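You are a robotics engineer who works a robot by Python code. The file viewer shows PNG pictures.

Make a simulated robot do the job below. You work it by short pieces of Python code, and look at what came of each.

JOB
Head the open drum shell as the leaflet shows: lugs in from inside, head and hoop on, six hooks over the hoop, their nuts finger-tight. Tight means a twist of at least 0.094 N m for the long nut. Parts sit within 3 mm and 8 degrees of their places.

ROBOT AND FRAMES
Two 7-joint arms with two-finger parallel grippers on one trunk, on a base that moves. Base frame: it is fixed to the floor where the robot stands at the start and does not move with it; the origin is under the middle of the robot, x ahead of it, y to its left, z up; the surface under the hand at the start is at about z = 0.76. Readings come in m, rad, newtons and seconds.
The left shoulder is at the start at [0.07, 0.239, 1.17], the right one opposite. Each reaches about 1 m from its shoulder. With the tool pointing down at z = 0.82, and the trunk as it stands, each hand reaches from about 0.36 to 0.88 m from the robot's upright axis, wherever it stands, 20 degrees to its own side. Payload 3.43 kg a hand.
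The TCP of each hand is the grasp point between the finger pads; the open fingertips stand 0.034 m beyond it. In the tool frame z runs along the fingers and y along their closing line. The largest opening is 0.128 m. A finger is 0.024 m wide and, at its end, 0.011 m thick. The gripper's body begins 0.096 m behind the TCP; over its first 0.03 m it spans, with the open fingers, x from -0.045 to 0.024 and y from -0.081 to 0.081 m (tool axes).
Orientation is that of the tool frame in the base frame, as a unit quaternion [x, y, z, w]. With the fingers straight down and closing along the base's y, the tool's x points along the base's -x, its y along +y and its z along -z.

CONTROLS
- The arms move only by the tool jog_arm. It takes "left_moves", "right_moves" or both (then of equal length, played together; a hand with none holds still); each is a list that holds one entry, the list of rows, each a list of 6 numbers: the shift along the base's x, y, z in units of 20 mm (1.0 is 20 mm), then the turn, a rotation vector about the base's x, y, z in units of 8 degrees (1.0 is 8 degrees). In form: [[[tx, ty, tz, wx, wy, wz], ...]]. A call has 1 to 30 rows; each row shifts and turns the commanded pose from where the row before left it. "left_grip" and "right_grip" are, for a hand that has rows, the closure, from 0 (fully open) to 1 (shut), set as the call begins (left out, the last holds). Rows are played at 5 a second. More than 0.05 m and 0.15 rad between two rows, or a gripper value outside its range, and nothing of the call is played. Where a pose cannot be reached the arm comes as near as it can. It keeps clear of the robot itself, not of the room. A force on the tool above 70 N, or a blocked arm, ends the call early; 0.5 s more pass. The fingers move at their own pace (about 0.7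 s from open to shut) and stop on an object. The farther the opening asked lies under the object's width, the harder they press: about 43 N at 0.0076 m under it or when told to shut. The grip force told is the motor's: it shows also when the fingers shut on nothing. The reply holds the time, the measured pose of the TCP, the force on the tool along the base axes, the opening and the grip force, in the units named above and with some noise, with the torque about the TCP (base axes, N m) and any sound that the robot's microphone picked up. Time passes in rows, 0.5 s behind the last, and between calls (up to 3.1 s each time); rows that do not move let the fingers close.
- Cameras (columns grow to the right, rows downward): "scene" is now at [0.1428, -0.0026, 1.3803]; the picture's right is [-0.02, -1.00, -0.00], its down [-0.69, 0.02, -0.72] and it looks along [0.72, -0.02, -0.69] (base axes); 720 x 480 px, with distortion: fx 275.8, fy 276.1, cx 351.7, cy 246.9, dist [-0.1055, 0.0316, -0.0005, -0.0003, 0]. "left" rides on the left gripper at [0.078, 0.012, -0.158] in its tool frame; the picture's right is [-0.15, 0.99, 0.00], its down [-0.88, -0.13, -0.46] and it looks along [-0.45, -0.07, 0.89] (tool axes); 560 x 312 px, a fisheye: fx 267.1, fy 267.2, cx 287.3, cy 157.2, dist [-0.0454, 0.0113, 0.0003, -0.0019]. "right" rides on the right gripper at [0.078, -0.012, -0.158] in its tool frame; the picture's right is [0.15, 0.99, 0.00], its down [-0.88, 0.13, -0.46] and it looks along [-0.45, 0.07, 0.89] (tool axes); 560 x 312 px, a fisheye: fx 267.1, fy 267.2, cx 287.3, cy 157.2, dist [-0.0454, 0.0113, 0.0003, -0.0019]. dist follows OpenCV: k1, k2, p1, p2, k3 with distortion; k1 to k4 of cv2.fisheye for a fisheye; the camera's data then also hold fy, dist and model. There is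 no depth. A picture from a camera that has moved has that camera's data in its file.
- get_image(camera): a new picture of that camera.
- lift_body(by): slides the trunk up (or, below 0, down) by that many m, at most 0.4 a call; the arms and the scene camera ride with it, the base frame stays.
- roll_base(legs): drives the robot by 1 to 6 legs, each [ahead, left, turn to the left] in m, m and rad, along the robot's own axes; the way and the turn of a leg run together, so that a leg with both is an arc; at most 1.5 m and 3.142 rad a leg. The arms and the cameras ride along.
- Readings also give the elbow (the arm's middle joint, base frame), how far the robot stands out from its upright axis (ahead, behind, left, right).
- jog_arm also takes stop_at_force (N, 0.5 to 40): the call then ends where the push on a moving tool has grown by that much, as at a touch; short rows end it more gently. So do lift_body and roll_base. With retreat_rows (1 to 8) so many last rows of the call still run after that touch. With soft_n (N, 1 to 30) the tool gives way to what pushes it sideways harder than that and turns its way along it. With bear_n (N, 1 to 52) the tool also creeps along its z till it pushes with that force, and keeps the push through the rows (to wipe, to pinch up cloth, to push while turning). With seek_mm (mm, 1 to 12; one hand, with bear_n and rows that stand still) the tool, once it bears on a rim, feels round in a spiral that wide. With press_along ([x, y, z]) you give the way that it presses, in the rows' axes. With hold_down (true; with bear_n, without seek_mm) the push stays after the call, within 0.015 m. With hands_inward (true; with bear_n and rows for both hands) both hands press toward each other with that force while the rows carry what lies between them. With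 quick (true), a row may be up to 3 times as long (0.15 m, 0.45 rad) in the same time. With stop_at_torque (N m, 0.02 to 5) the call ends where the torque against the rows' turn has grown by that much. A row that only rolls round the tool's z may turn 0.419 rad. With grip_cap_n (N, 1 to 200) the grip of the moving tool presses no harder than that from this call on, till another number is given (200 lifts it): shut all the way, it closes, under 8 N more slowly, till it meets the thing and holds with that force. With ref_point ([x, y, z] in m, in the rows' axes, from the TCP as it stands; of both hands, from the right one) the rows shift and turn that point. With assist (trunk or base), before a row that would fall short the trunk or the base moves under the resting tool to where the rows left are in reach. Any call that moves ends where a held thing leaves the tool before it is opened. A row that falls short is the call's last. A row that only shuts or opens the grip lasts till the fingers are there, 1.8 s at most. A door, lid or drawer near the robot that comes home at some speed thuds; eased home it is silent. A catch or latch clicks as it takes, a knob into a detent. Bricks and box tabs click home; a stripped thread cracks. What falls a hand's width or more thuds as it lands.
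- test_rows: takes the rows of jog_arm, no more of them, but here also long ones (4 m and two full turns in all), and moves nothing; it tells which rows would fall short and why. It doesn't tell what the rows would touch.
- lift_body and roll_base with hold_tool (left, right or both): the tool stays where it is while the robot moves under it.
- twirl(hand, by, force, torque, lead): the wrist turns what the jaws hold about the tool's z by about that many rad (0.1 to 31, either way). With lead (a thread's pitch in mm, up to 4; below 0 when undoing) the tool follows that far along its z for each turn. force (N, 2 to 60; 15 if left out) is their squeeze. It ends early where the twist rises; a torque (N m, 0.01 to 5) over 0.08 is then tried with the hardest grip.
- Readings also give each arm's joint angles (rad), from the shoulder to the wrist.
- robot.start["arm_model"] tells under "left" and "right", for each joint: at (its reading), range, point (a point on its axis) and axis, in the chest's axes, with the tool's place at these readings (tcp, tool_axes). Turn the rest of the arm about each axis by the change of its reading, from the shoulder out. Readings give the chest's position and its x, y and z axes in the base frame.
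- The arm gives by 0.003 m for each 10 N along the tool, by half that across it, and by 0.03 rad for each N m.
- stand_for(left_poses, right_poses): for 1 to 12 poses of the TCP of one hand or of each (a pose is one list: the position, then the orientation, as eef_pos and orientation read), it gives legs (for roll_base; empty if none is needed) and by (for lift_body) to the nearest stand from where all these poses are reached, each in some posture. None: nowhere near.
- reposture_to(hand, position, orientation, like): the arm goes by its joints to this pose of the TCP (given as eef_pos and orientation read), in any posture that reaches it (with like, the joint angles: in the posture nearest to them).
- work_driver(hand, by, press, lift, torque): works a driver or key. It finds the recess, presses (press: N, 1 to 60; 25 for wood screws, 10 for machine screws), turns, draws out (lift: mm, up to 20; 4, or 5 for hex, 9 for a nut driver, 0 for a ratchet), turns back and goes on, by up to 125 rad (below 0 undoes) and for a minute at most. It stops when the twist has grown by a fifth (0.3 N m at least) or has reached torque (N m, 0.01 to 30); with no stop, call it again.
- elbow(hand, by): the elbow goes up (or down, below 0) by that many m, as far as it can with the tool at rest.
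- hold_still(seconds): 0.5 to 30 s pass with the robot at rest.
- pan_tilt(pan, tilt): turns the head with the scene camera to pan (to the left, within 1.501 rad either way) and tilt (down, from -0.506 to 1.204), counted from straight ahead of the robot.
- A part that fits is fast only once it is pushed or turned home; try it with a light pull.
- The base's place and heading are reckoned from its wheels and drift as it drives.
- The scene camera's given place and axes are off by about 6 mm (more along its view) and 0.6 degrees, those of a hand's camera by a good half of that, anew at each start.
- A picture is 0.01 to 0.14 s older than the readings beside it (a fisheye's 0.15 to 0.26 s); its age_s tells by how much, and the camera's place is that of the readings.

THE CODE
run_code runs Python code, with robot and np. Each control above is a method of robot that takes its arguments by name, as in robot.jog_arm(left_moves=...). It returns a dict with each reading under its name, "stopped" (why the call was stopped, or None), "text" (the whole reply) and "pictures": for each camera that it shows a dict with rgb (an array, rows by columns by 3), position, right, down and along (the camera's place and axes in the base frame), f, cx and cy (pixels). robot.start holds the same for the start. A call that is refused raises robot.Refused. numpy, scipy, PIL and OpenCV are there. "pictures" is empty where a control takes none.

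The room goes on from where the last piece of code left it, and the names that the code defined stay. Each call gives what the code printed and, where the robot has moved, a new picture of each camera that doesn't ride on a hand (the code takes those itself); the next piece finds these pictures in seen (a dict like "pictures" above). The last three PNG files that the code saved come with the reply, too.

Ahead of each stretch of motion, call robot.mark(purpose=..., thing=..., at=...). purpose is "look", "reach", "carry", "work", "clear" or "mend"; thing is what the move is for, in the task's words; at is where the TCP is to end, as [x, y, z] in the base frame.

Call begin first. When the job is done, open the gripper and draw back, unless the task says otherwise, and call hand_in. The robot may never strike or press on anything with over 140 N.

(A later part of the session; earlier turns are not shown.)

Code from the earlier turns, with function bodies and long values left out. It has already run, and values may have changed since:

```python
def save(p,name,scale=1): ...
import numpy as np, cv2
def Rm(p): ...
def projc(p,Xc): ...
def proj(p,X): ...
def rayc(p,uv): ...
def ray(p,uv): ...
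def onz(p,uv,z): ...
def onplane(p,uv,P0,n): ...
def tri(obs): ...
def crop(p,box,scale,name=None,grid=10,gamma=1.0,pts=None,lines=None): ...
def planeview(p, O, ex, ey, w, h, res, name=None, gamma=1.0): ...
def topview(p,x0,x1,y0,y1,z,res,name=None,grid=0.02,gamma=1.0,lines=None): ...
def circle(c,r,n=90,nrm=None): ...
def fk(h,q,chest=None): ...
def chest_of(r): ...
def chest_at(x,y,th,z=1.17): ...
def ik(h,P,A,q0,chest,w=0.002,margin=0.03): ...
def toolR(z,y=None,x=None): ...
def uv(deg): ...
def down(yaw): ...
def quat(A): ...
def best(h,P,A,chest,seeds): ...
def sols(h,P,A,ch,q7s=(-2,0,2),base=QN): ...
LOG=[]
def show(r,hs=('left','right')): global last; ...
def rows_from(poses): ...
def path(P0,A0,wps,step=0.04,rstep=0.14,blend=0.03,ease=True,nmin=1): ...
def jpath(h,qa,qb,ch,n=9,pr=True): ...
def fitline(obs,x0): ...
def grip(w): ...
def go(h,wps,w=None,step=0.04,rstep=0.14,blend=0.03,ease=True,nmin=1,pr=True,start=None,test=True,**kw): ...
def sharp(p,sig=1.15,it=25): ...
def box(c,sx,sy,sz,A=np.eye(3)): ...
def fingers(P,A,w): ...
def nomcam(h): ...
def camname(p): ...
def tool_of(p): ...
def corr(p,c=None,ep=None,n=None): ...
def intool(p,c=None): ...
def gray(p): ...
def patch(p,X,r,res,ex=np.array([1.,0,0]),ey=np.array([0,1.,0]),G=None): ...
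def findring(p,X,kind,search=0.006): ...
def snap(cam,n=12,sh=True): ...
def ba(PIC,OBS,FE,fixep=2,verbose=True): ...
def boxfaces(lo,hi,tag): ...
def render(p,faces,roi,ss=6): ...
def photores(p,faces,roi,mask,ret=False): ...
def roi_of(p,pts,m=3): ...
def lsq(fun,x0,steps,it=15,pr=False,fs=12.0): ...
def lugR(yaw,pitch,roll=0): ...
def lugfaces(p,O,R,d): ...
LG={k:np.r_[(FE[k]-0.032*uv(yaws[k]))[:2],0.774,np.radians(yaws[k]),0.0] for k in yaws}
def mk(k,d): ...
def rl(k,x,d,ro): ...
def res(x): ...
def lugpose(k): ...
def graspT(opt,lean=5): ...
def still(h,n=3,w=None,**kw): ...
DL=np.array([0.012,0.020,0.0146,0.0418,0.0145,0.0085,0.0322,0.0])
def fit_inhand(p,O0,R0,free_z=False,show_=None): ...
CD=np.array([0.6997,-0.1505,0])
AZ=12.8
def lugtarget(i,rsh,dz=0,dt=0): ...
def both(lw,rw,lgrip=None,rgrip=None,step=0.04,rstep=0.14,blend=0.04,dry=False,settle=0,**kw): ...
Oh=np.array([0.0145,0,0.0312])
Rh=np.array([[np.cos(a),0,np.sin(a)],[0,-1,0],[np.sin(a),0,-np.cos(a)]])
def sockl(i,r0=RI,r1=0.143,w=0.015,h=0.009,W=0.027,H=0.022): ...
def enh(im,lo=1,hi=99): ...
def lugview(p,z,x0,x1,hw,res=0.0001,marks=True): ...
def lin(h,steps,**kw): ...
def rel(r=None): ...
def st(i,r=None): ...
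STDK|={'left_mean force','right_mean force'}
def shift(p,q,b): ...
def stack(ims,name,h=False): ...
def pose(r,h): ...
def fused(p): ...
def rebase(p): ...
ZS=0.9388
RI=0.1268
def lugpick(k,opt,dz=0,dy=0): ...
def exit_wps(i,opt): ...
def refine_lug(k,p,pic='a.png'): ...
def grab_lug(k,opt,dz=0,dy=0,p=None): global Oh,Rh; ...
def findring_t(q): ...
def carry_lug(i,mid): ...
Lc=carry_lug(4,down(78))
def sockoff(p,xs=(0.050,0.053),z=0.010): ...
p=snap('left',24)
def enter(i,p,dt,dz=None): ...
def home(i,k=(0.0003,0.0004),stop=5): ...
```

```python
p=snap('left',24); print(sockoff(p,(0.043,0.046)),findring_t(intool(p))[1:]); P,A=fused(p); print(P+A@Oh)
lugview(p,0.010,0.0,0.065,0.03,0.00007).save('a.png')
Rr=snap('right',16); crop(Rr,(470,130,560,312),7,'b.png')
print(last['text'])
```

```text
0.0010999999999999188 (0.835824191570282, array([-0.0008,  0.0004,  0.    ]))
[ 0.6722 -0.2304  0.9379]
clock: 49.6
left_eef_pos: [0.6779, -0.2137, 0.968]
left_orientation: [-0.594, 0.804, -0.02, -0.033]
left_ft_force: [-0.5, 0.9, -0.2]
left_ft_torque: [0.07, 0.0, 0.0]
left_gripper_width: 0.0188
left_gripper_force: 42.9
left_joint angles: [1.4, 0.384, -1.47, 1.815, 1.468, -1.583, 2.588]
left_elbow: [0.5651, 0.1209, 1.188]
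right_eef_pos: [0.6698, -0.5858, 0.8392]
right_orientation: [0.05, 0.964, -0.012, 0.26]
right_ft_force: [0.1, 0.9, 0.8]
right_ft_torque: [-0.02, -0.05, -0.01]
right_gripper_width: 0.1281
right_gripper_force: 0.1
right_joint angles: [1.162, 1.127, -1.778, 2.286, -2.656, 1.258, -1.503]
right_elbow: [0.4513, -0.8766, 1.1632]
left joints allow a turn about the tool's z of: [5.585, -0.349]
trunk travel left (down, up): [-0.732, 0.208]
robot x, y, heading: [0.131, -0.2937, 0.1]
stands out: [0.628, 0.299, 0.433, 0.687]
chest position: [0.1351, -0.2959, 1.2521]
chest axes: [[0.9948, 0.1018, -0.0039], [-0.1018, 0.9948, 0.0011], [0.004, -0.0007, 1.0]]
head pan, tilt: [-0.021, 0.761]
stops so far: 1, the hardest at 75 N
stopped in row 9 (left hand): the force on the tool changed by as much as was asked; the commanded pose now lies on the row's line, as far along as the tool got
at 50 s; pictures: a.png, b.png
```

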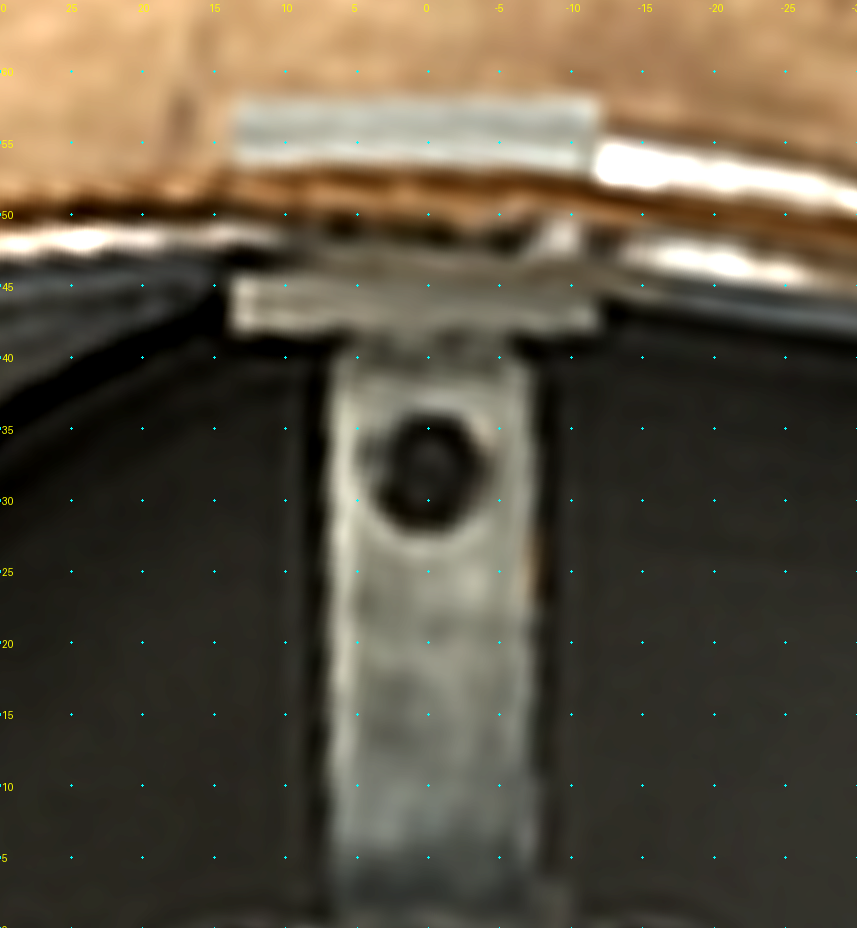

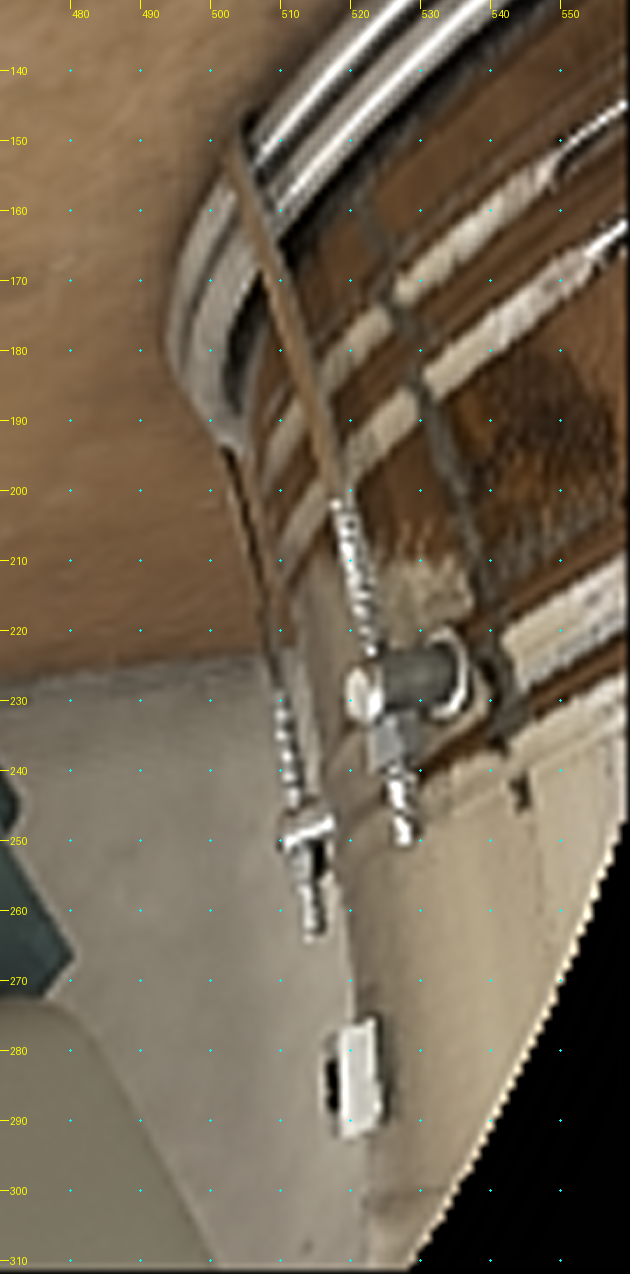

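```python
u=uv(AZ+240); tt=uv(AZ+330)
r=lin('left',[tt*0.0008,u*0.0008,u*0.0008,u*0.0006]+[0*u]*3); st(4); print(r['left_mean force'])
```

```text
t=51.0 stop=None
 left P=[ 0.6785 -0.2131  0.9685] z=[-0.029 -0.069 -0.997] x=[-0.29  -0.954  0.074] F=[0.7, 4.3, -0.2] T=[0.09, -0.04, -0.01] w=0.0188 gf=42.8 q=[1.4, 0.379, -1.47, 1.81, 1.466, -1.585, 2.59] elb=[0.5692, 0.12, 1.1857]
r 84.1 t -1.9 z 937.3 F u,t,z [-4.3 -0.6 -0.2] T [ 0.01  0.1  -0.01] pitch 0.1 roll -0.4 yaw 0.3
[0.48, 4.24, 0.2]
at 51 s; pictures: scene
```

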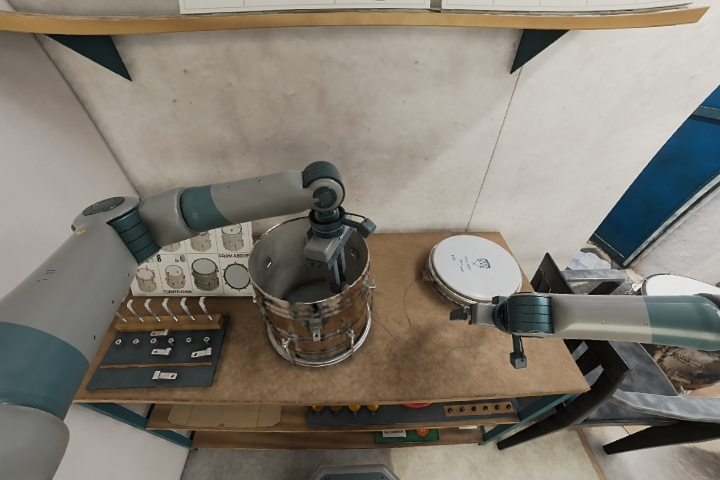

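```python
zz=np.array([0,0,1.])
r=lin('left',[-u*0.001+zz*0.0008,zz*0.0008,zz*0.0006]+[u*0.001]*4+[0*u]*3,stop_at_force=4); st(4); print(r.get('left_mean force'))
p=snap('left',16); print(sockoff(p,(0.043,0.046))); lugview(p,0.010,0.0,0.065,0.03,0.0001).save('a.png')
```

```text
t=53.2 stop=None
 left P=[ 0.678  -0.2182  0.9714] z=[-0.032 -0.071 -0.997] x=[-0.293 -0.953  0.077] F=[-0.4, -0.9, 0.4] T=[0.02, -0.02, -0.01] w=0.0188 gf=43.0 q=[1.401, 0.374, -1.466, 1.812, 1.47, -1.585, 2.597] elb=[0.5658, 0.118, 1.1861]
r 89.3 t -0.9 z 940.3 F u,t,z [ 1.  -0.1  0.4] T [ 0.01  0.03 -0.01] pitch 0.3 roll -0.6 yaw 0.1
[-0.51, 0.02, -0.39]
0.002699999999999909
at 53 s; pictures: scene, a.png
```

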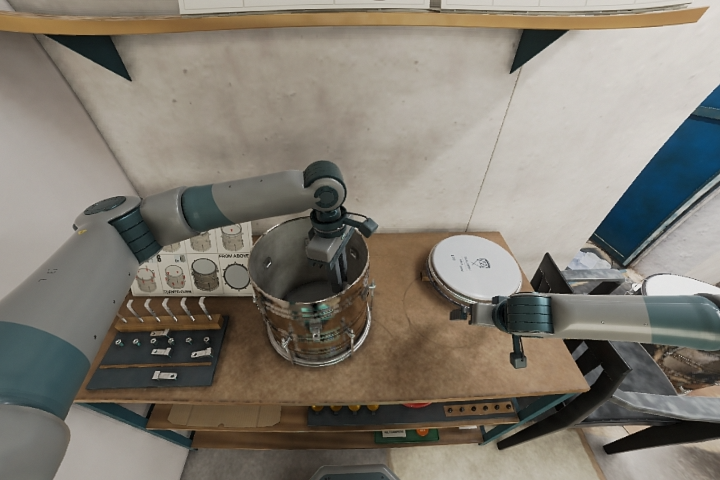

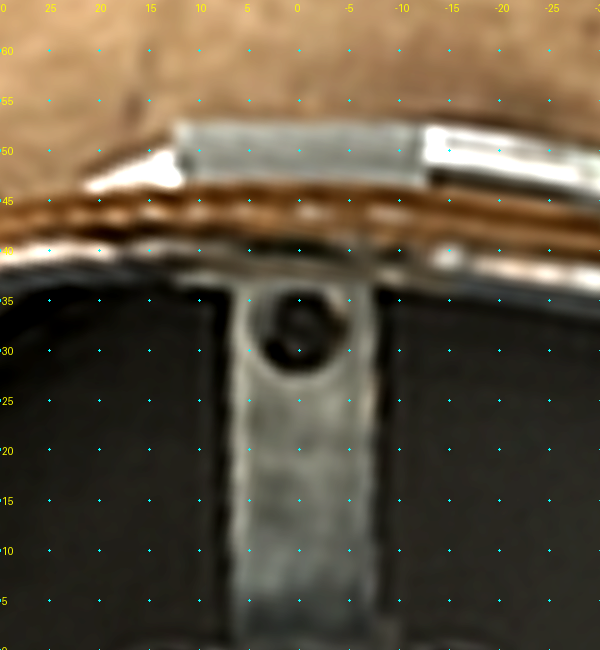

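```python
ZS=0.9402
p=home(4,k=(0.0,0.0))
```

```text
t=57.0 stop=stopped in row 16 (left hand): the force on the tool changed by as much as was asked; the commanded pose now lies on the row's line, as far along as the tool got
 left P=[ 0.667  -0.2538  0.9722] z=[-0.028 -0.063 -0.998] x=[-0.296 -0.953  0.068] F=[-0.3, 0.8, 0.3] T=[0.01, -0.02, -0.02] w=0.0188 gf=42.7 q=[1.398, 0.298, -1.47, 1.805, 1.459, -1.597, 2.662] elb=[0.5773, 0.0874, 1.1863]
{'stopped in row 16 (left hand)': "the force on the tool changed by as much as was asked; the commanded pose now lies on the row's line, as far along as the tool got"}
r 126.3 t -0.9 z 940.9 F u,t,z [-0.7 -0.5  0.3] T [ 0.02  0.02 -0.02] pitch -0.3 roll -0.5 yaw -0.1
at 57 s; pictures: scene, a.png
```

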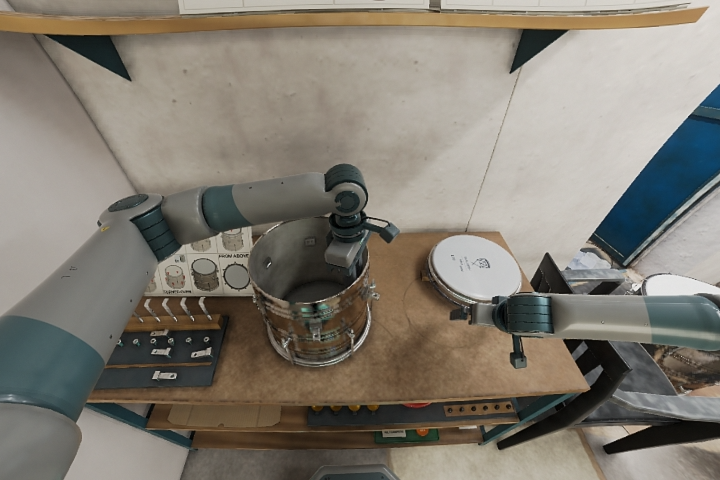

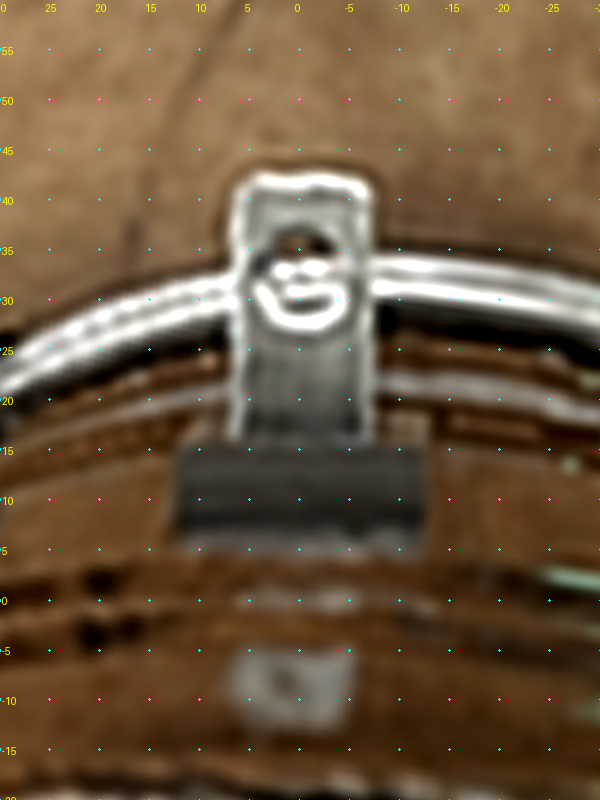

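```python
def next_lug(i,k,opt,mid,w=0.030,dz=0,dy=0,name='next lug'):
    Pg,Ag=lugpick(k,opt,dz,dy)
    robot.mark(purpose='clear',thing='lug in its socket',at=exit_wps(i,opt)[-1][0].tolist())
    r=still('left',1,w=w)
    robot.mark(purpose='reach',thing=name,at=Pg.tolist())
    r=go('left',exit_wps(i,opt)+[([0.585,0.05,1.085],mid),(Pg+[0,0,0.11],Ag),(Pg+[0,0,0.035],Ag)],blend=0.02)
    L=rebase(snap('left')); refine_lug(k,L); return L
L=next_lug(4,'A',2,down(-10),name='third lug')
```

```text
t=57.5 stop=None
 left P=[ 0.6671 -0.2539  0.9723] z=[-0.031 -0.062 -0.998] x=[-0.295 -0.953  0.069] F=[-0.1, -0.7, -0.4] T=[-0.01, 0.0, 0.04] w=0.0297 gf=0.2 q=[1.398, 0.298, -1.47, 1.803, 1.461, -1.597, 2.662] elb=[0.5773, 0.0874, 1.1863]
t=64.0 stop=None
 left P=[0.4813 0.2333 0.8427] z=[-0.007  0.001 -1.   ] x=[-0.124  0.992  0.002] F=[-0.4, -0.2, -0.2] T=[-0.01, -0.03, -0.02] w=0.0297 gf=0.0 q=[1.023, 1.45, -1.508, 2.084, 1.262, -1.194, -0.859] elb=[0.2038, 0.3776, 1.209]
A moved [ 0.5 -3.2] yaw 0.3 rms 10.6
at 64 s; pictures: scene, a.png
```

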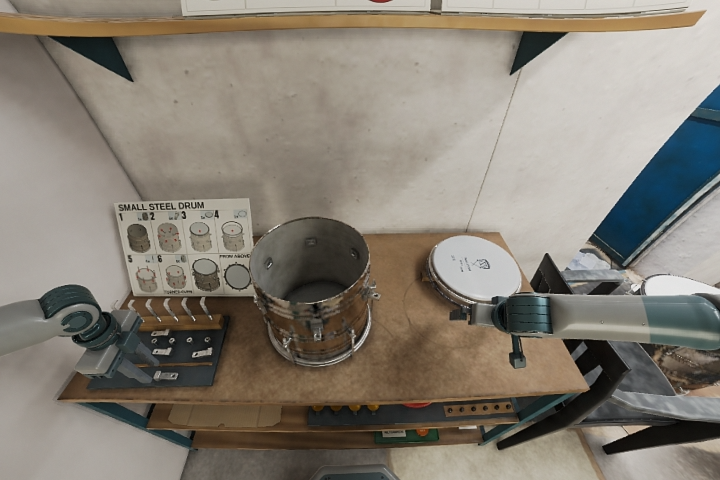

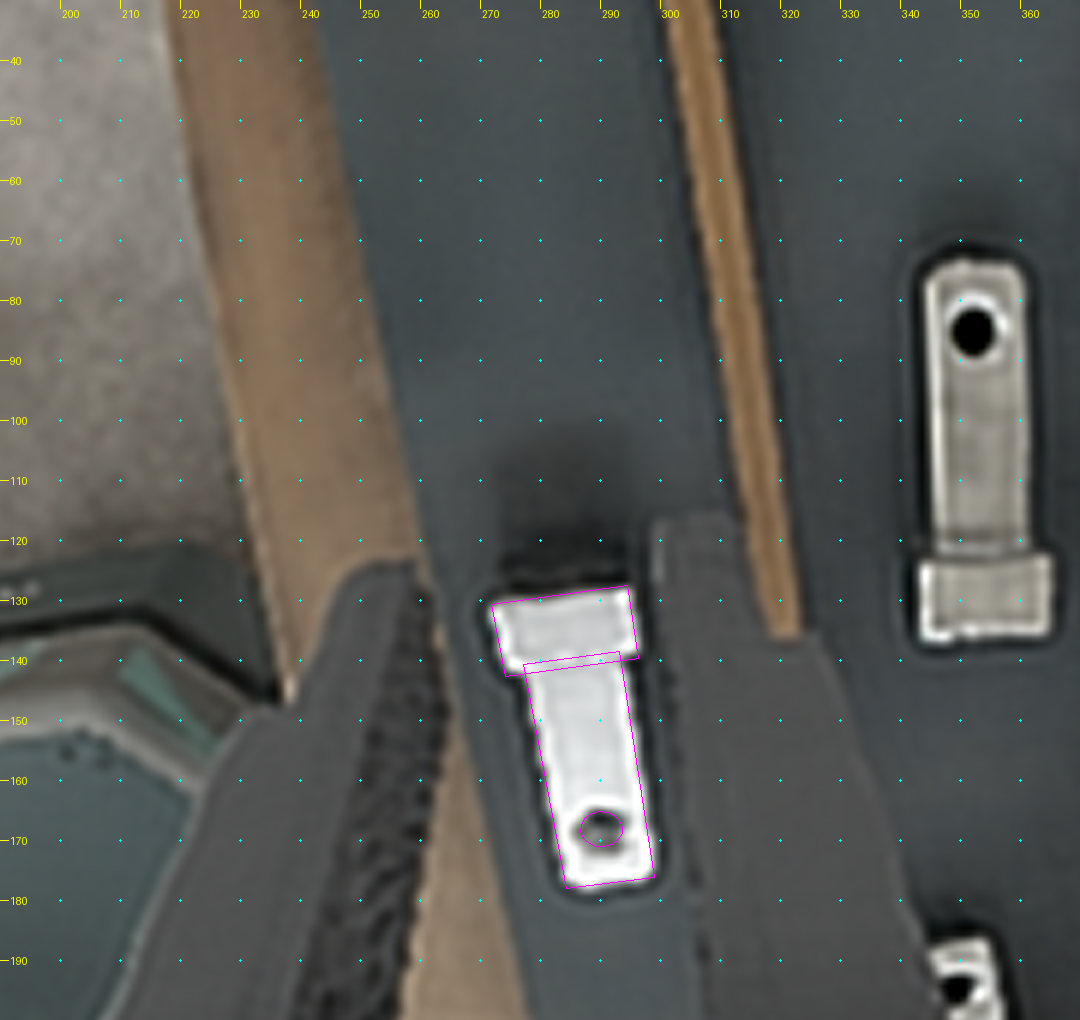

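```python
LG['A'][1]+=0.0015
_go0=go
def go(h,wps,w=None,step=0.04,rstep=0.14,blend=0.03,ease=True,nmin=1,pr=True,start=None,test=True,settle=0,**kw):
    P0,A0=start if start is not None else pose(last,h)
    pp=path(P0,A0,wps,step=step,rstep=rstep,blend=blend,ease=ease,nmin=nmin); rows=rows_from(pp)+[[0.]*6]*settle
    if test:
        tr=rows if len(rows)<=30 else rows_from(pp[::2]+([pp[-1]] if len(pp)%2==0 else []))[:30]
        t=robot.test_rows(**{h+'_moves':[tr]})['text']
        if 'every row is in reach' not in t: raise Exception(t)
    nch=int(np.ceil(len(rows)/30)); sz=int(np.ceil(len(rows)/nch))
    for i in range(0,len(rows),sz):
        a={h+'_moves':[rows[i:i+sz]]}
        if w is not None: a[h+'_grip']=grip(w)
        r=robot.jog_arm(**a,**kw)
        if r['stopped']: break
    if pr: show(r,[h])
    else: LOG.append(r); globals()['last']=r
    extra=[k for k in r if k not in STDK]
    if extra: print({k:r[k] for k in extra})
    return r
Lg=grab_lug('A',2,p=L)
```

```text
t=64.9 stop=None
 left P=[0.4797 0.2312 0.8069] z=[ 0.    -0.003 -1.   ] x=[-0.113  0.994 -0.003] F=[-0.4, 0.5, 0.4] T=[0.0, 0.08, 0.01] w=0.0297 gf=0.3 q=[0.967, 1.419, -1.534, 2.042, 1.208, -1.119, -0.855] elb=[0.2135, 0.3739, 1.1989]
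t=65.4 stop=None
 left P=[0.4798 0.2309 0.8069] z=[ 0.  0. -1.] x=[-0.113  0.994  0.   ] F=[-1.0, 0.8, 3.4] T=[0.03, -0.01, 0.02] w=0.0187 gf=43.3 q=[0.967, 1.417, -1.534, 2.04, 1.21, -1.122, -0.855] elb=[0.2136, 0.3753, 1.1983]
Oh [-13.2841   2.2359  28.7689] axis [-0.9971  0.      0.0757]
eye corr [ 1.  -1.4  0. ] 0.7878017425537109
at 65 s; pictures: scene, a.png
```

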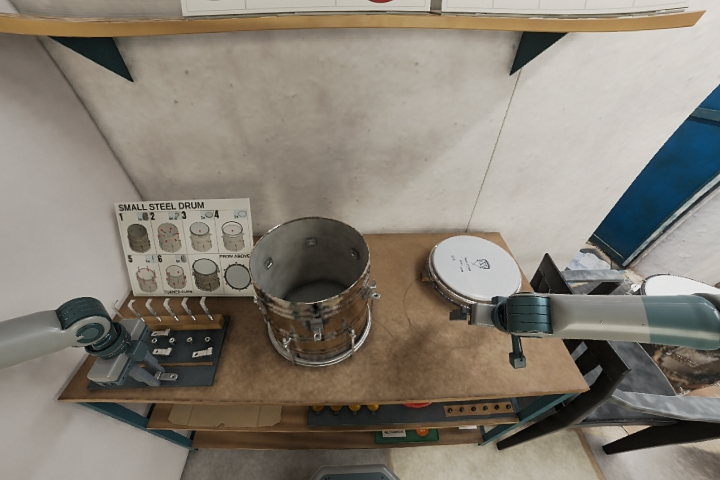

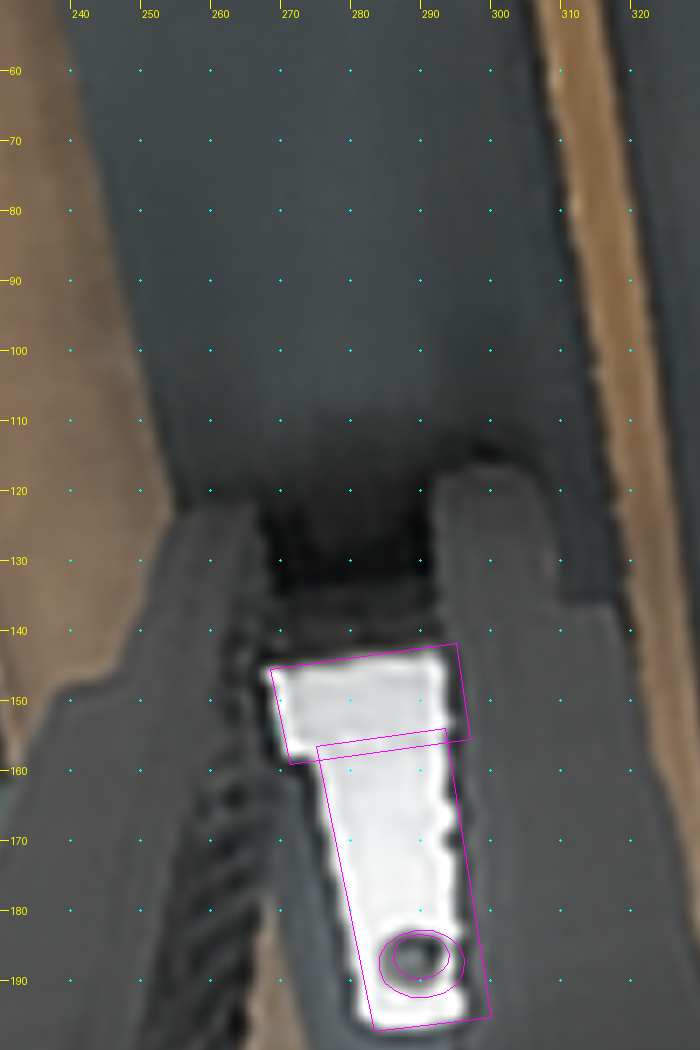

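```python
def carry_lug(i,mid,rs=0.076):
    Pi,Ai=lugtarget(i,rs); P0,A0=pose(last,'left'); u=uv(AZ+60*i)
    robot.mark(purpose='carry',thing='lug to its socket',at=lugtarget(i,RI)[0].tolist())
    r=go('left',[(P0+[0,0,0.06],None),(np.r_[P0[:2]*0.7+0.3*np.array([0.6,0.05]),0.99],None),([0.61,0.04,1.095],mid),(np.r_[(Pi-0.015*u)[:2],1.095],Ai),(Pi-0.005*u+[0,0,0.03],Ai),(Pi,Ai)],blend=0.025,settle=2)
    p=snap('left',24); P,A=fused(p); O=P+A@Oh; print('fused r %.1f t %.1f z %.1f'%((O-CD)@u*1000,(O-CD)@uv(AZ+60*i+90)*1000,O[2]*1000)); st(i)
    print('eye',findring_t(intool(p))[1:])
    lugview(p,0.010,0.02,0.075,0.03,0.00007).save('a.png'); return p
Lc=carry_lug(5,down(-65))
crop(Lc,(230,130,350,230),10,'b.png',gamma=0.7,lines=sockl(5,r0=RI,r1=RI+0.0001,w=0.0155,h=0.0095,W=0.026,H=0.02))
Sc=snap('scene',16); crop(Sc,(300,215,390,300),12,'c.png',gamma=0.7)
```

```text
t=70.8 stop=None
 left P=[ 0.7409 -0.191   0.9659] z=[ 0.052 -0.051 -0.997] x=[-0.676  0.733 -0.073] F=[0.0, -0.3, -0.7] T=[0.05, 0.01, 0.01] w=0.0187 gf=43.4 q=[1.384, 0.377, -1.438, 1.67, 1.372, -1.581, 0.344] elb=[0.5656, 0.1201, 1.1828]
fused r 74.3 t 2.7 z 938.0
r 74.1 t 2.8 z 938.2 F u,t,z [ 0.2 -0.2 -0.7] T [0.03 0.04 0.01] pitch -0.2 roll 0.2 yaw -0.1
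eye (0.8087153434753418, array([-0.0006, -0.0014,  0.    ]))
at 71 s; pictures: scene, a.png, b.png, c.png
```

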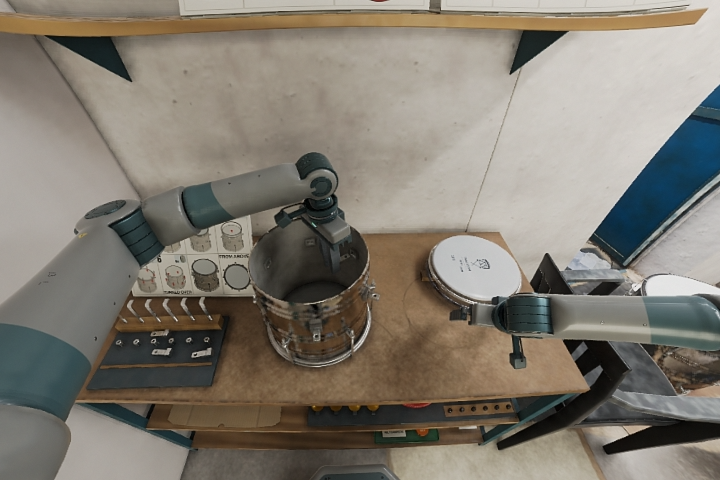

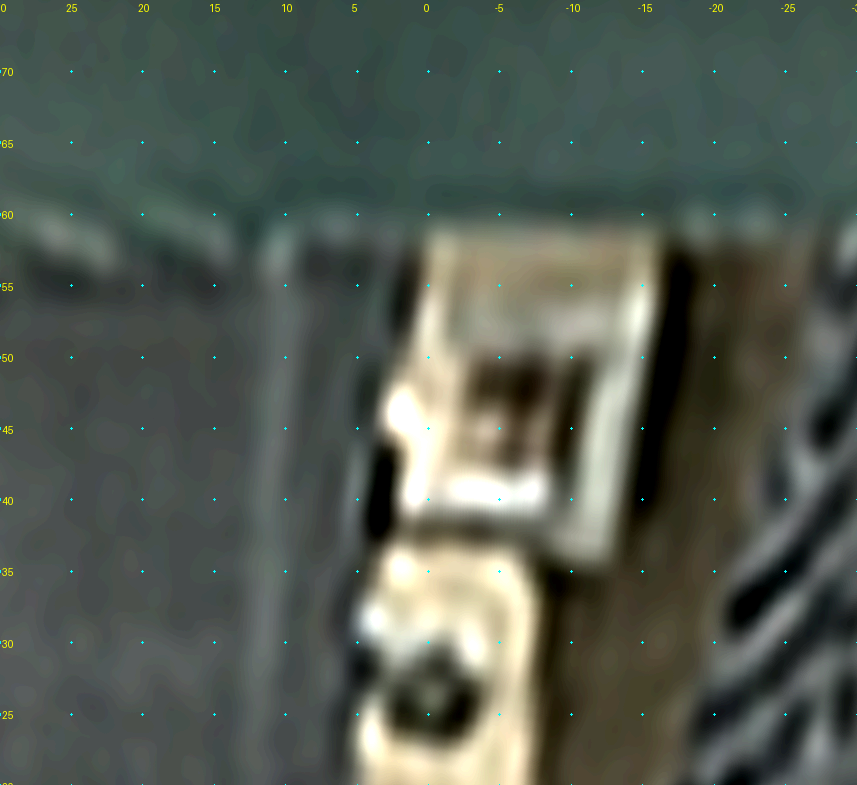

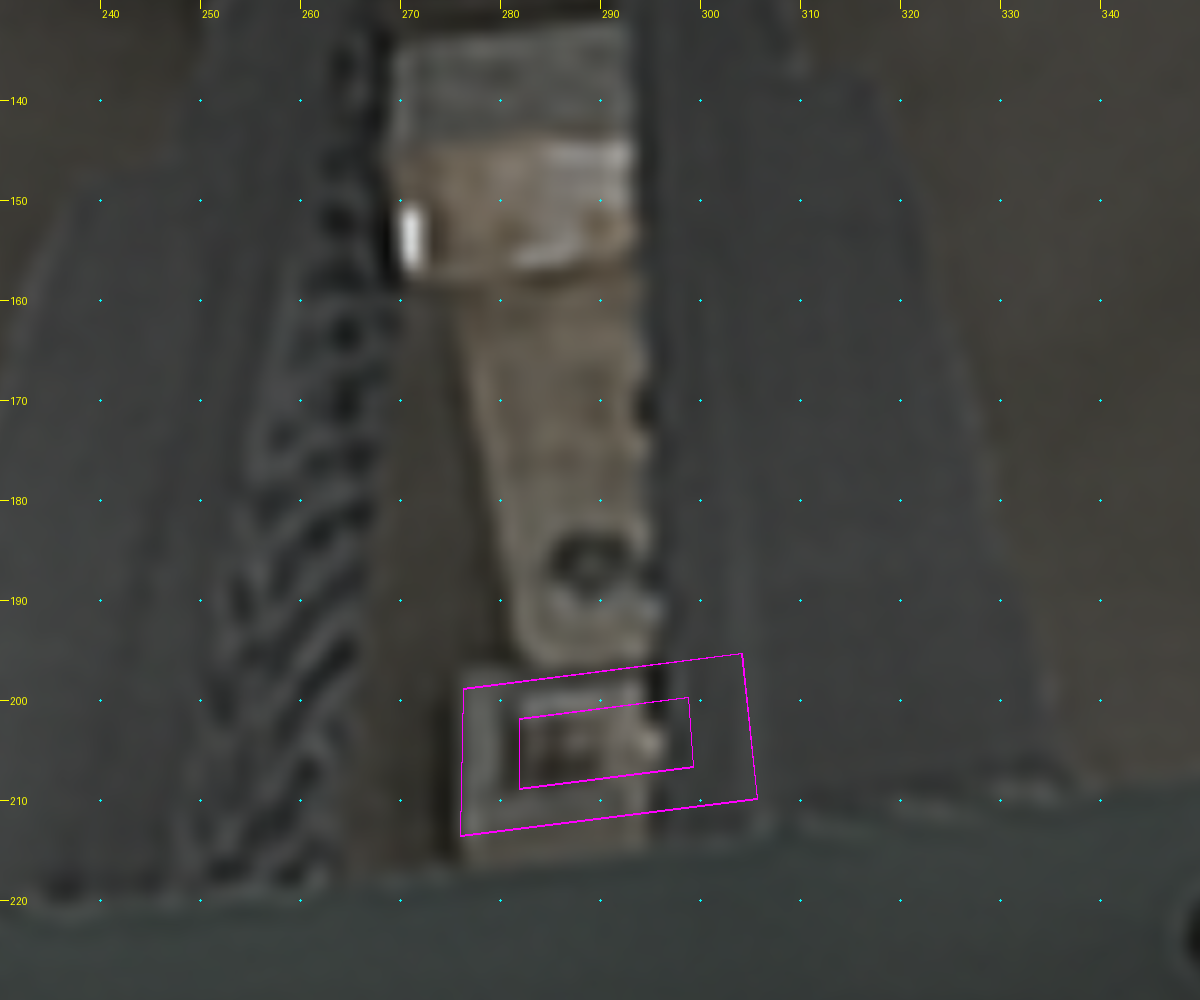

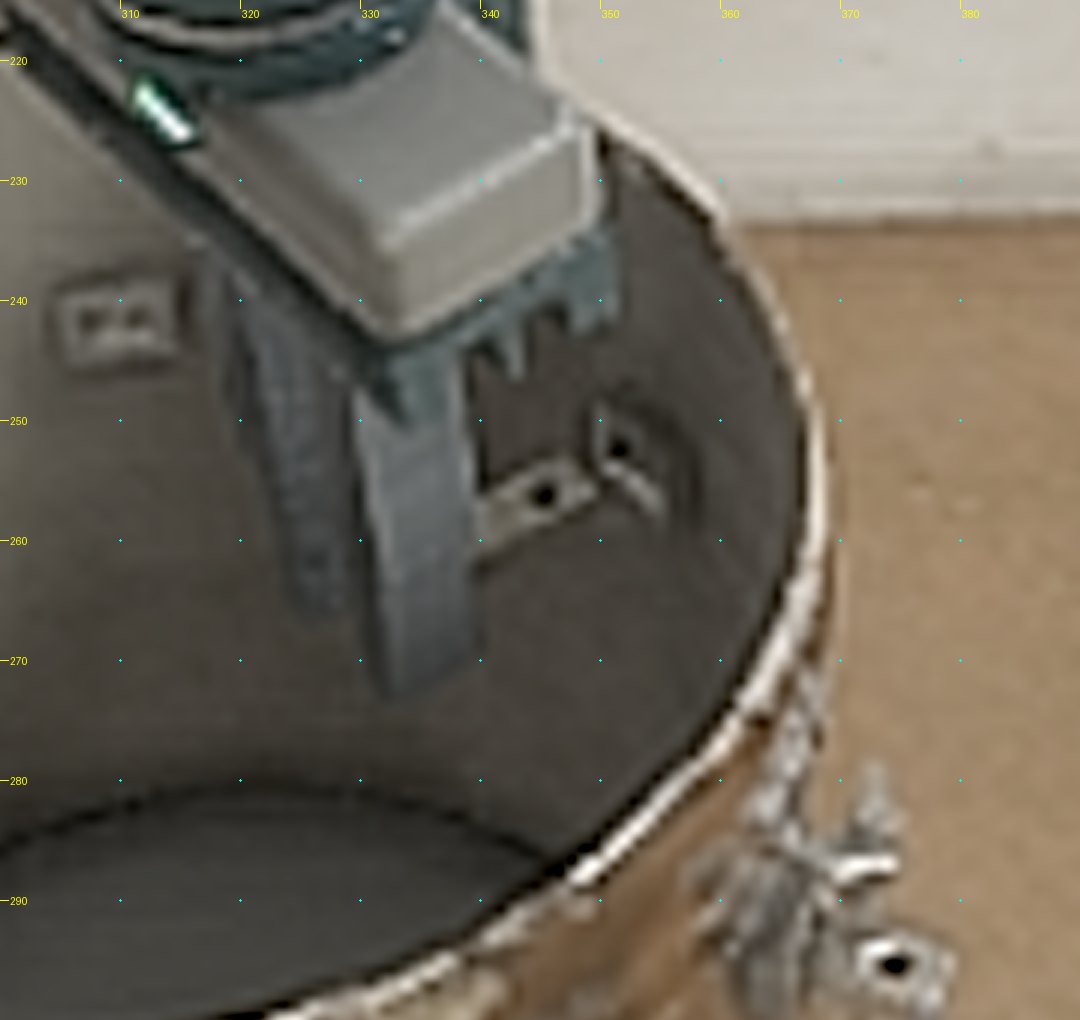

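```python
r=enter(5,Lc,-0.0015,0.0018)
p=snap('left',16); crop(p,(230,130,350,230),8,'b.png',gamma=0.7)
```

```text
t=73.7 stop=None
 left P=[ 0.7543 -0.2081  0.9688] z=[ 0.05  -0.046 -0.998] x=[-0.675  0.735 -0.067] F=[-0.9, -0.2, -3.3] T=[0.13, 0.14, 0.02] w=0.0187 gf=42.9 q=[1.391, 0.328, -1.436, 1.607, 1.374, -1.587, 0.33] elb=[0.5748, 0.0958, 1.184]
r 95.6 t 1.0 z 941.0 F u,t,z [-0.5 -0.8 -3.3] T [-0.01  0.19  0.02] pitch -0.5 roll 0.3 yaw -0.2
at 74 s; pictures: scene, b.png
```

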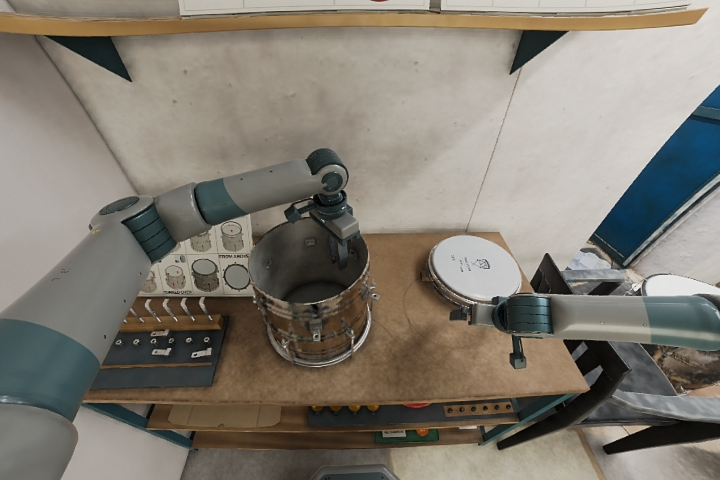

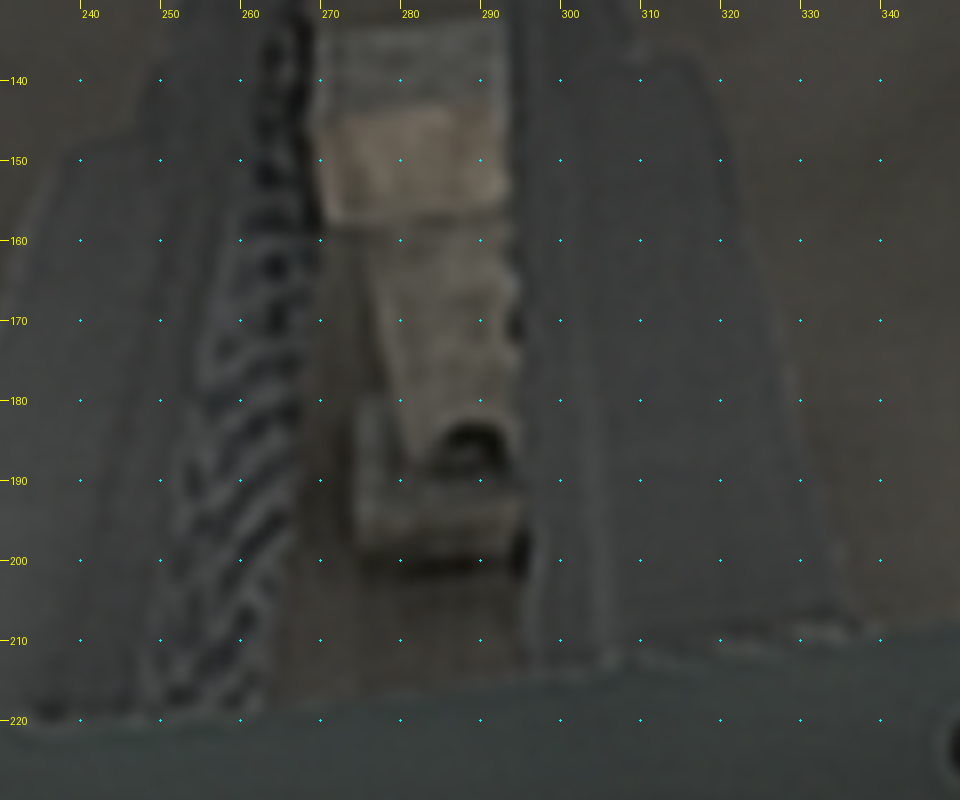

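```python
p=home(5,k=(0.0003,0.0003)); crop(p,(230,110,350,230),7,'a.png',gamma=0.7)
Rr=snap('right',16); crop(Rr,(470,220,560,312),9,'b.png',lines=[np.r_[f[1],f[1][:1]] for f in lugfaces(Rr,CD+RI*uv(AZ+300)+[0,0,ZS],lugR(np.radians(AZ+300),0),DL) if f[0] in('s+x','s-z')])
```

```text
t=77.0 stop=None
 left P=[ 0.7747 -0.232   0.9683] z=[ 0.052 -0.051 -0.997] x=[-0.676  0.733 -0.073] F=[-0.3, 0.4, -3.2] T=[0.04, 0.06, -0.02] w=0.0187 gf=42.9 q=[1.395, 0.255, -1.435, 1.497, 1.367, -1.58, 0.293] elb=[0.5798, 0.0681, 1.1876]
r 127.1 t -0.3 z 940.6 F u,t,z [-0.5  0.1 -3.2] T [-0.02  0.07 -0.02] pitch -0.2 roll 0.2 yaw -0.1
at 77 s; pictures: scene, a.png, b.png
```

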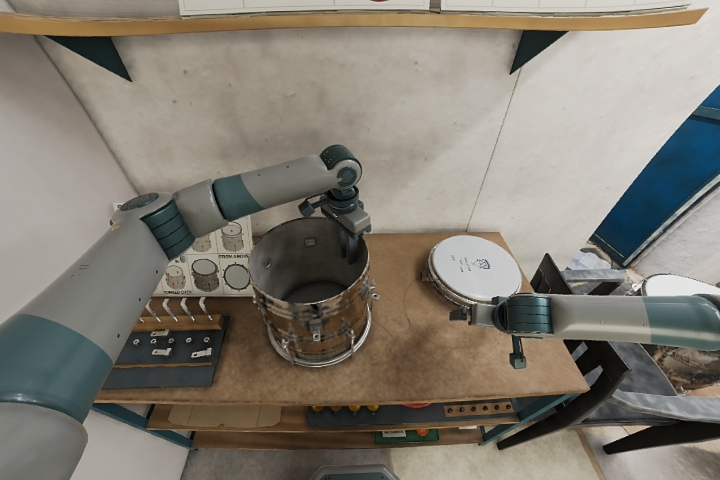

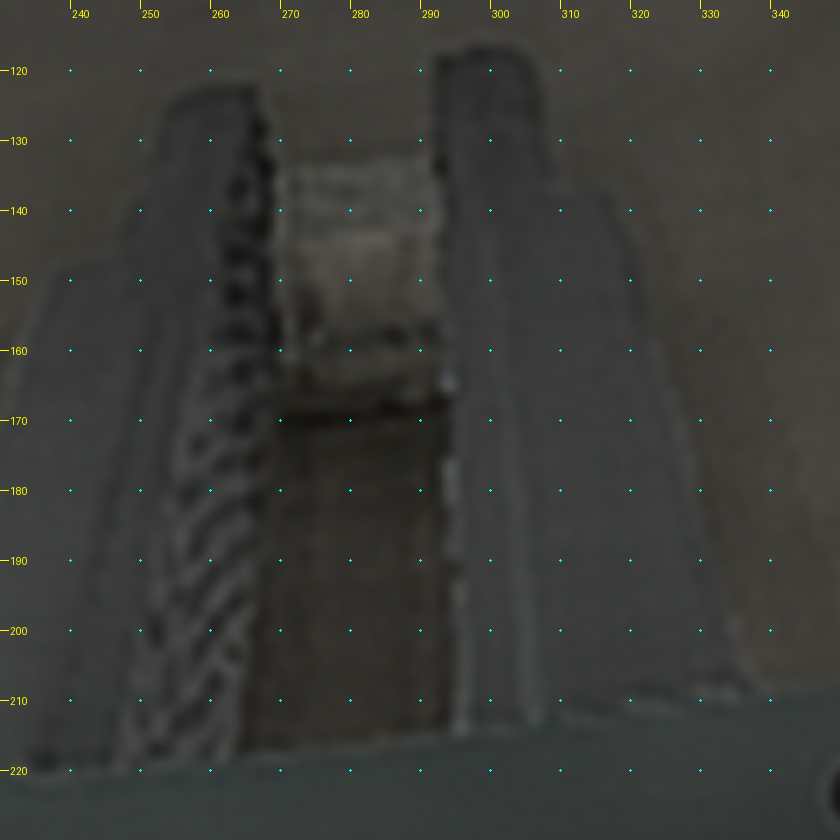

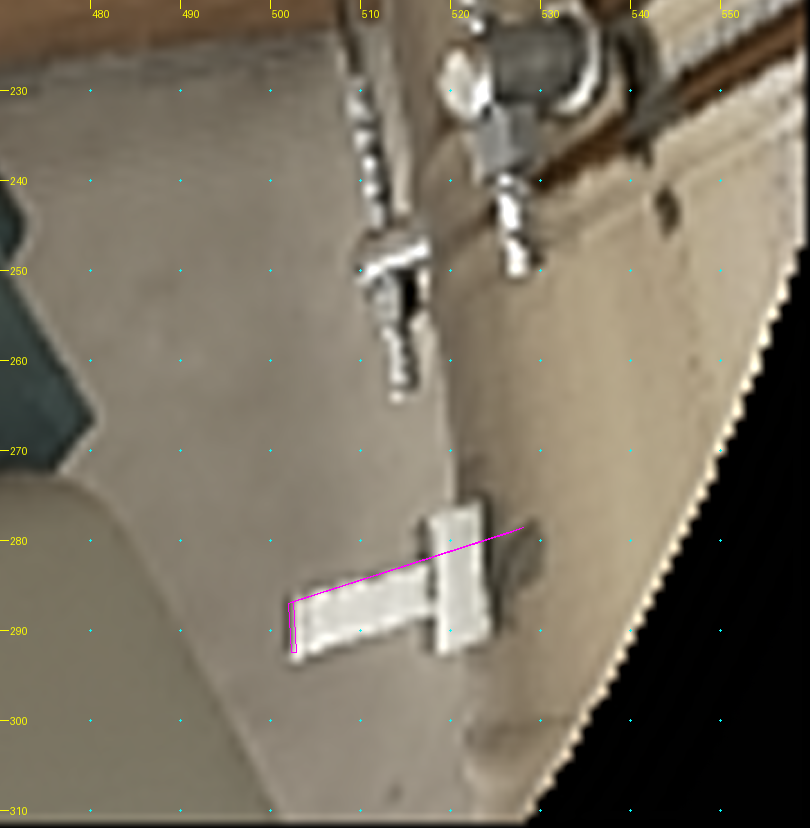

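```python
u=uv(AZ+300)
r=lin('left',[u*0.0007-zz*0.0006,u*0.0006,u*0.0005,0*u,0*u],stop_at_force=3); st(5)
def next_lug(i,k,opt,mid,w=0.030,dz=0,dy=0,name='next lug'):
    Pg,Ag=lugpick(k,opt,dz,dy)
    robot.mark(purpose='clear',thing='lug in its socket',at=exit_wps(i,opt)[-1][0].tolist())
    r=still('left',1,w=w)
    robot.mark(purpose='reach',thing=name,at=Pg.tolist())
    r=go('left',exit_wps(i,opt)+[([0.595,0.07,1.085],mid),(Pg+[0,0,0.13],Ag),(Pg+[0,0,0.035],Ag)],blend=0.02,settle=1)
    L=rebase(snap('left')); refine_lug(k,L); return L
if np.array(r['left_ft_force'])@u<-1.2 or r['stopped']:
    L=next_lug(5,'C',1,down(-70),name='fourth lug')
```

```text
t=78.3 stop=stopped in row 4 (left hand): the force on the tool changed by as much as was asked; the commanded pose now lies on the row's line, as far along as the tool got
 left P=[ 0.7739 -0.2327  0.9677] z=[ 0.05  -0.05  -0.997] x=[-0.676  0.733 -0.071] F=[-1.0, 0.5, -0.2] T=[0.0, 0.04, -0.01] w=0.0187 gf=42.7 q=[1.395, 0.253, -1.435, 1.492, 1.367, -1.58, 0.291] elb=[0.581, 0.0695, 1.1866]
{'stopped in row 4 (left hand)': "the force on the tool changed by as much as was asked; the commanded pose now lies on the row's line, as far along as the tool got"}
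r 127.1 t -1.4 z 939.9 F u,t,z [-1.  -0.4 -0.2] T [-0.03  0.03 -0.01] pitch -0.3 roll 0.2 yaw -0.1
t=78.9 stop=None
 left P=[ 0.7744 -0.2328  0.9677] z=[ 0.047 -0.047 -0.998] x=[-0.675  0.735 -0.066] F=[-0.4, -0.4, 0.6] T=[-0.02, 0.0, -0.03] w=0.0301 gf=0.1 q=[1.396, 0.251, -1.435, 1.487, 1.368, -1.583, 0.29] elb=[0.5826, 0.0688, 1.1858]
t=83.9 stop=None
 left P=[0.5568 0.1078 0.8425] z=[ 0.004 -0.005 -1.   ] x=[-0.247  0.969 -0.006] F=[-0.8, 0.2, 0.5] T=[-0.02, -0.05, 0.02] w=0.0301 gf=0.1 q=[1.065, 1.14, -1.456, 2.1, 1.211, -1.372, -0.442] elb=[0.3213, 0.3419, 1.1528]
C moved [-0.4 -3.1] yaw -0.8 rms 19.4
at 84 s; pictures: scene, a.png
```

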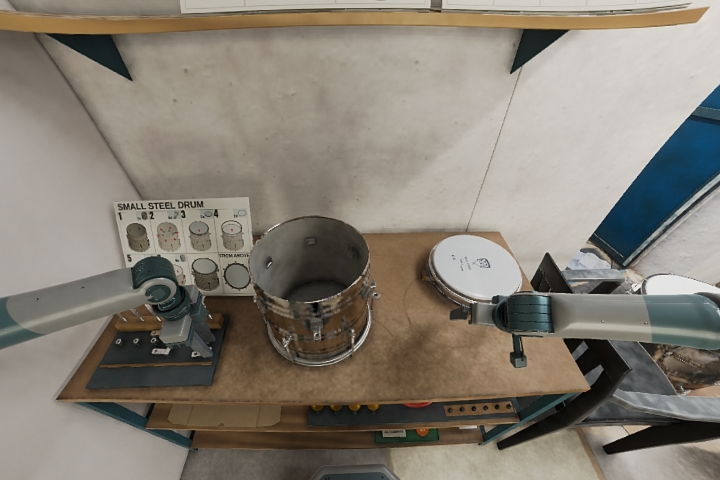

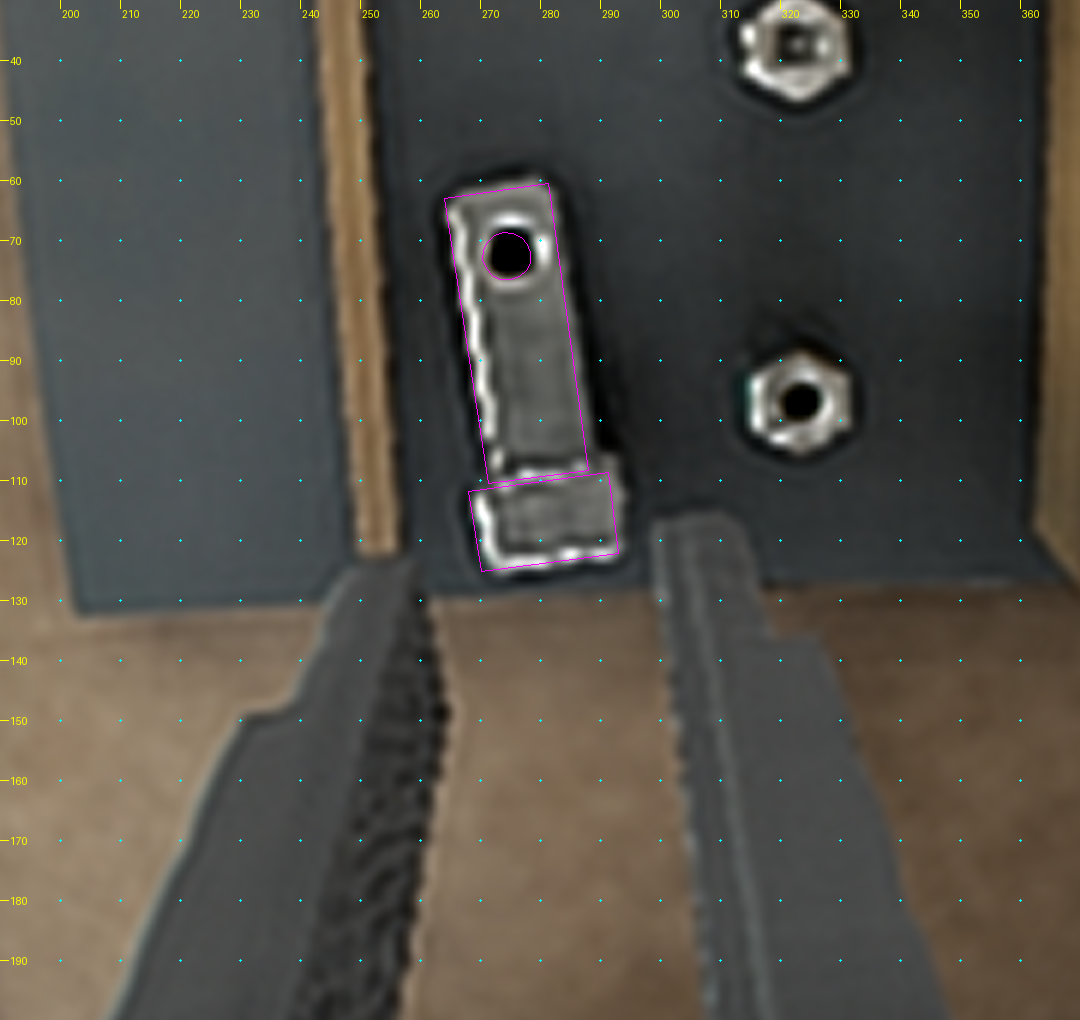

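```python
Lg=grab_lug('C',1,dz=0.0005,p=L)
if 0.017<last['left_gripper_width']<0.021 and 0.0125<Oh[0]<0.019:
    Lc=carry_lug(0,down(-115)); print(sockoff(Lc,(0.052,0.055)),sockoff(Lc,(0.064,0.066)))
```

```text
t=84.9 stop=None
 left P=[0.5584 0.1065 0.8119] z=[-0.002  0.004 -1.   ] x=[-0.232  0.973  0.004] F=[0.7, 0.7, 5.1] T=[0.07, 0.13, -0.02] w=0.0300 gf=0.1 q=[1.019, 1.105, -1.477, 2.054, 1.159, -1.339, -0.452] elb=[0.3273, 0.3371, 1.1391]
t=85.4 stop=None
 left P=[0.5589 0.1063 0.8119] z=[-0.003  0.005 -1.   ] x=[-0.23   0.973  0.006] F=[0.1, -1.3, 7.0] T=[0.02, 0.13, -0.01] w=0.0190 gf=43.4 q=[1.021, 1.103, -1.477, 2.051, 1.161, -1.342, -0.454] elb=[0.3281, 0.3367, 1.1388]
Oh [14.0179 -1.2455 33.738 ] axis [0.9967 0.     0.0807]
eye corr [ 3.  -1.2  0. ] 0.8031549453735352
t=90.7 stop=None
 left P=[ 0.7568 -0.1393  0.9693] z=[ 0.078  0.019 -0.997] x=[0.971 0.226 0.081] F=[-0.3, -0.1, -0.8] T=[0.01, 0.04, 0.01] w=0.0188 gf=43.2 q=[1.407, 0.443, -1.463, 1.667, 1.346, -1.6, -1.805] elb=[0.5543, 0.1454, 1.1944]
fused r 77.2 t -1.3 z 936.4
r 77.8 t -1.6 z 936.8 F u,t,z [-0.3 -0.  -0.8] T [0.02 0.04 0.01] pitch -0.0 roll 0.0 yaw 0.3
eye (0.7330735921859741, array([-0.0006, -0.0014,  0.    ]))
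0.0024999999999999103 -0.004200000000000049
at 91 s; pictures: scene, a.png
```

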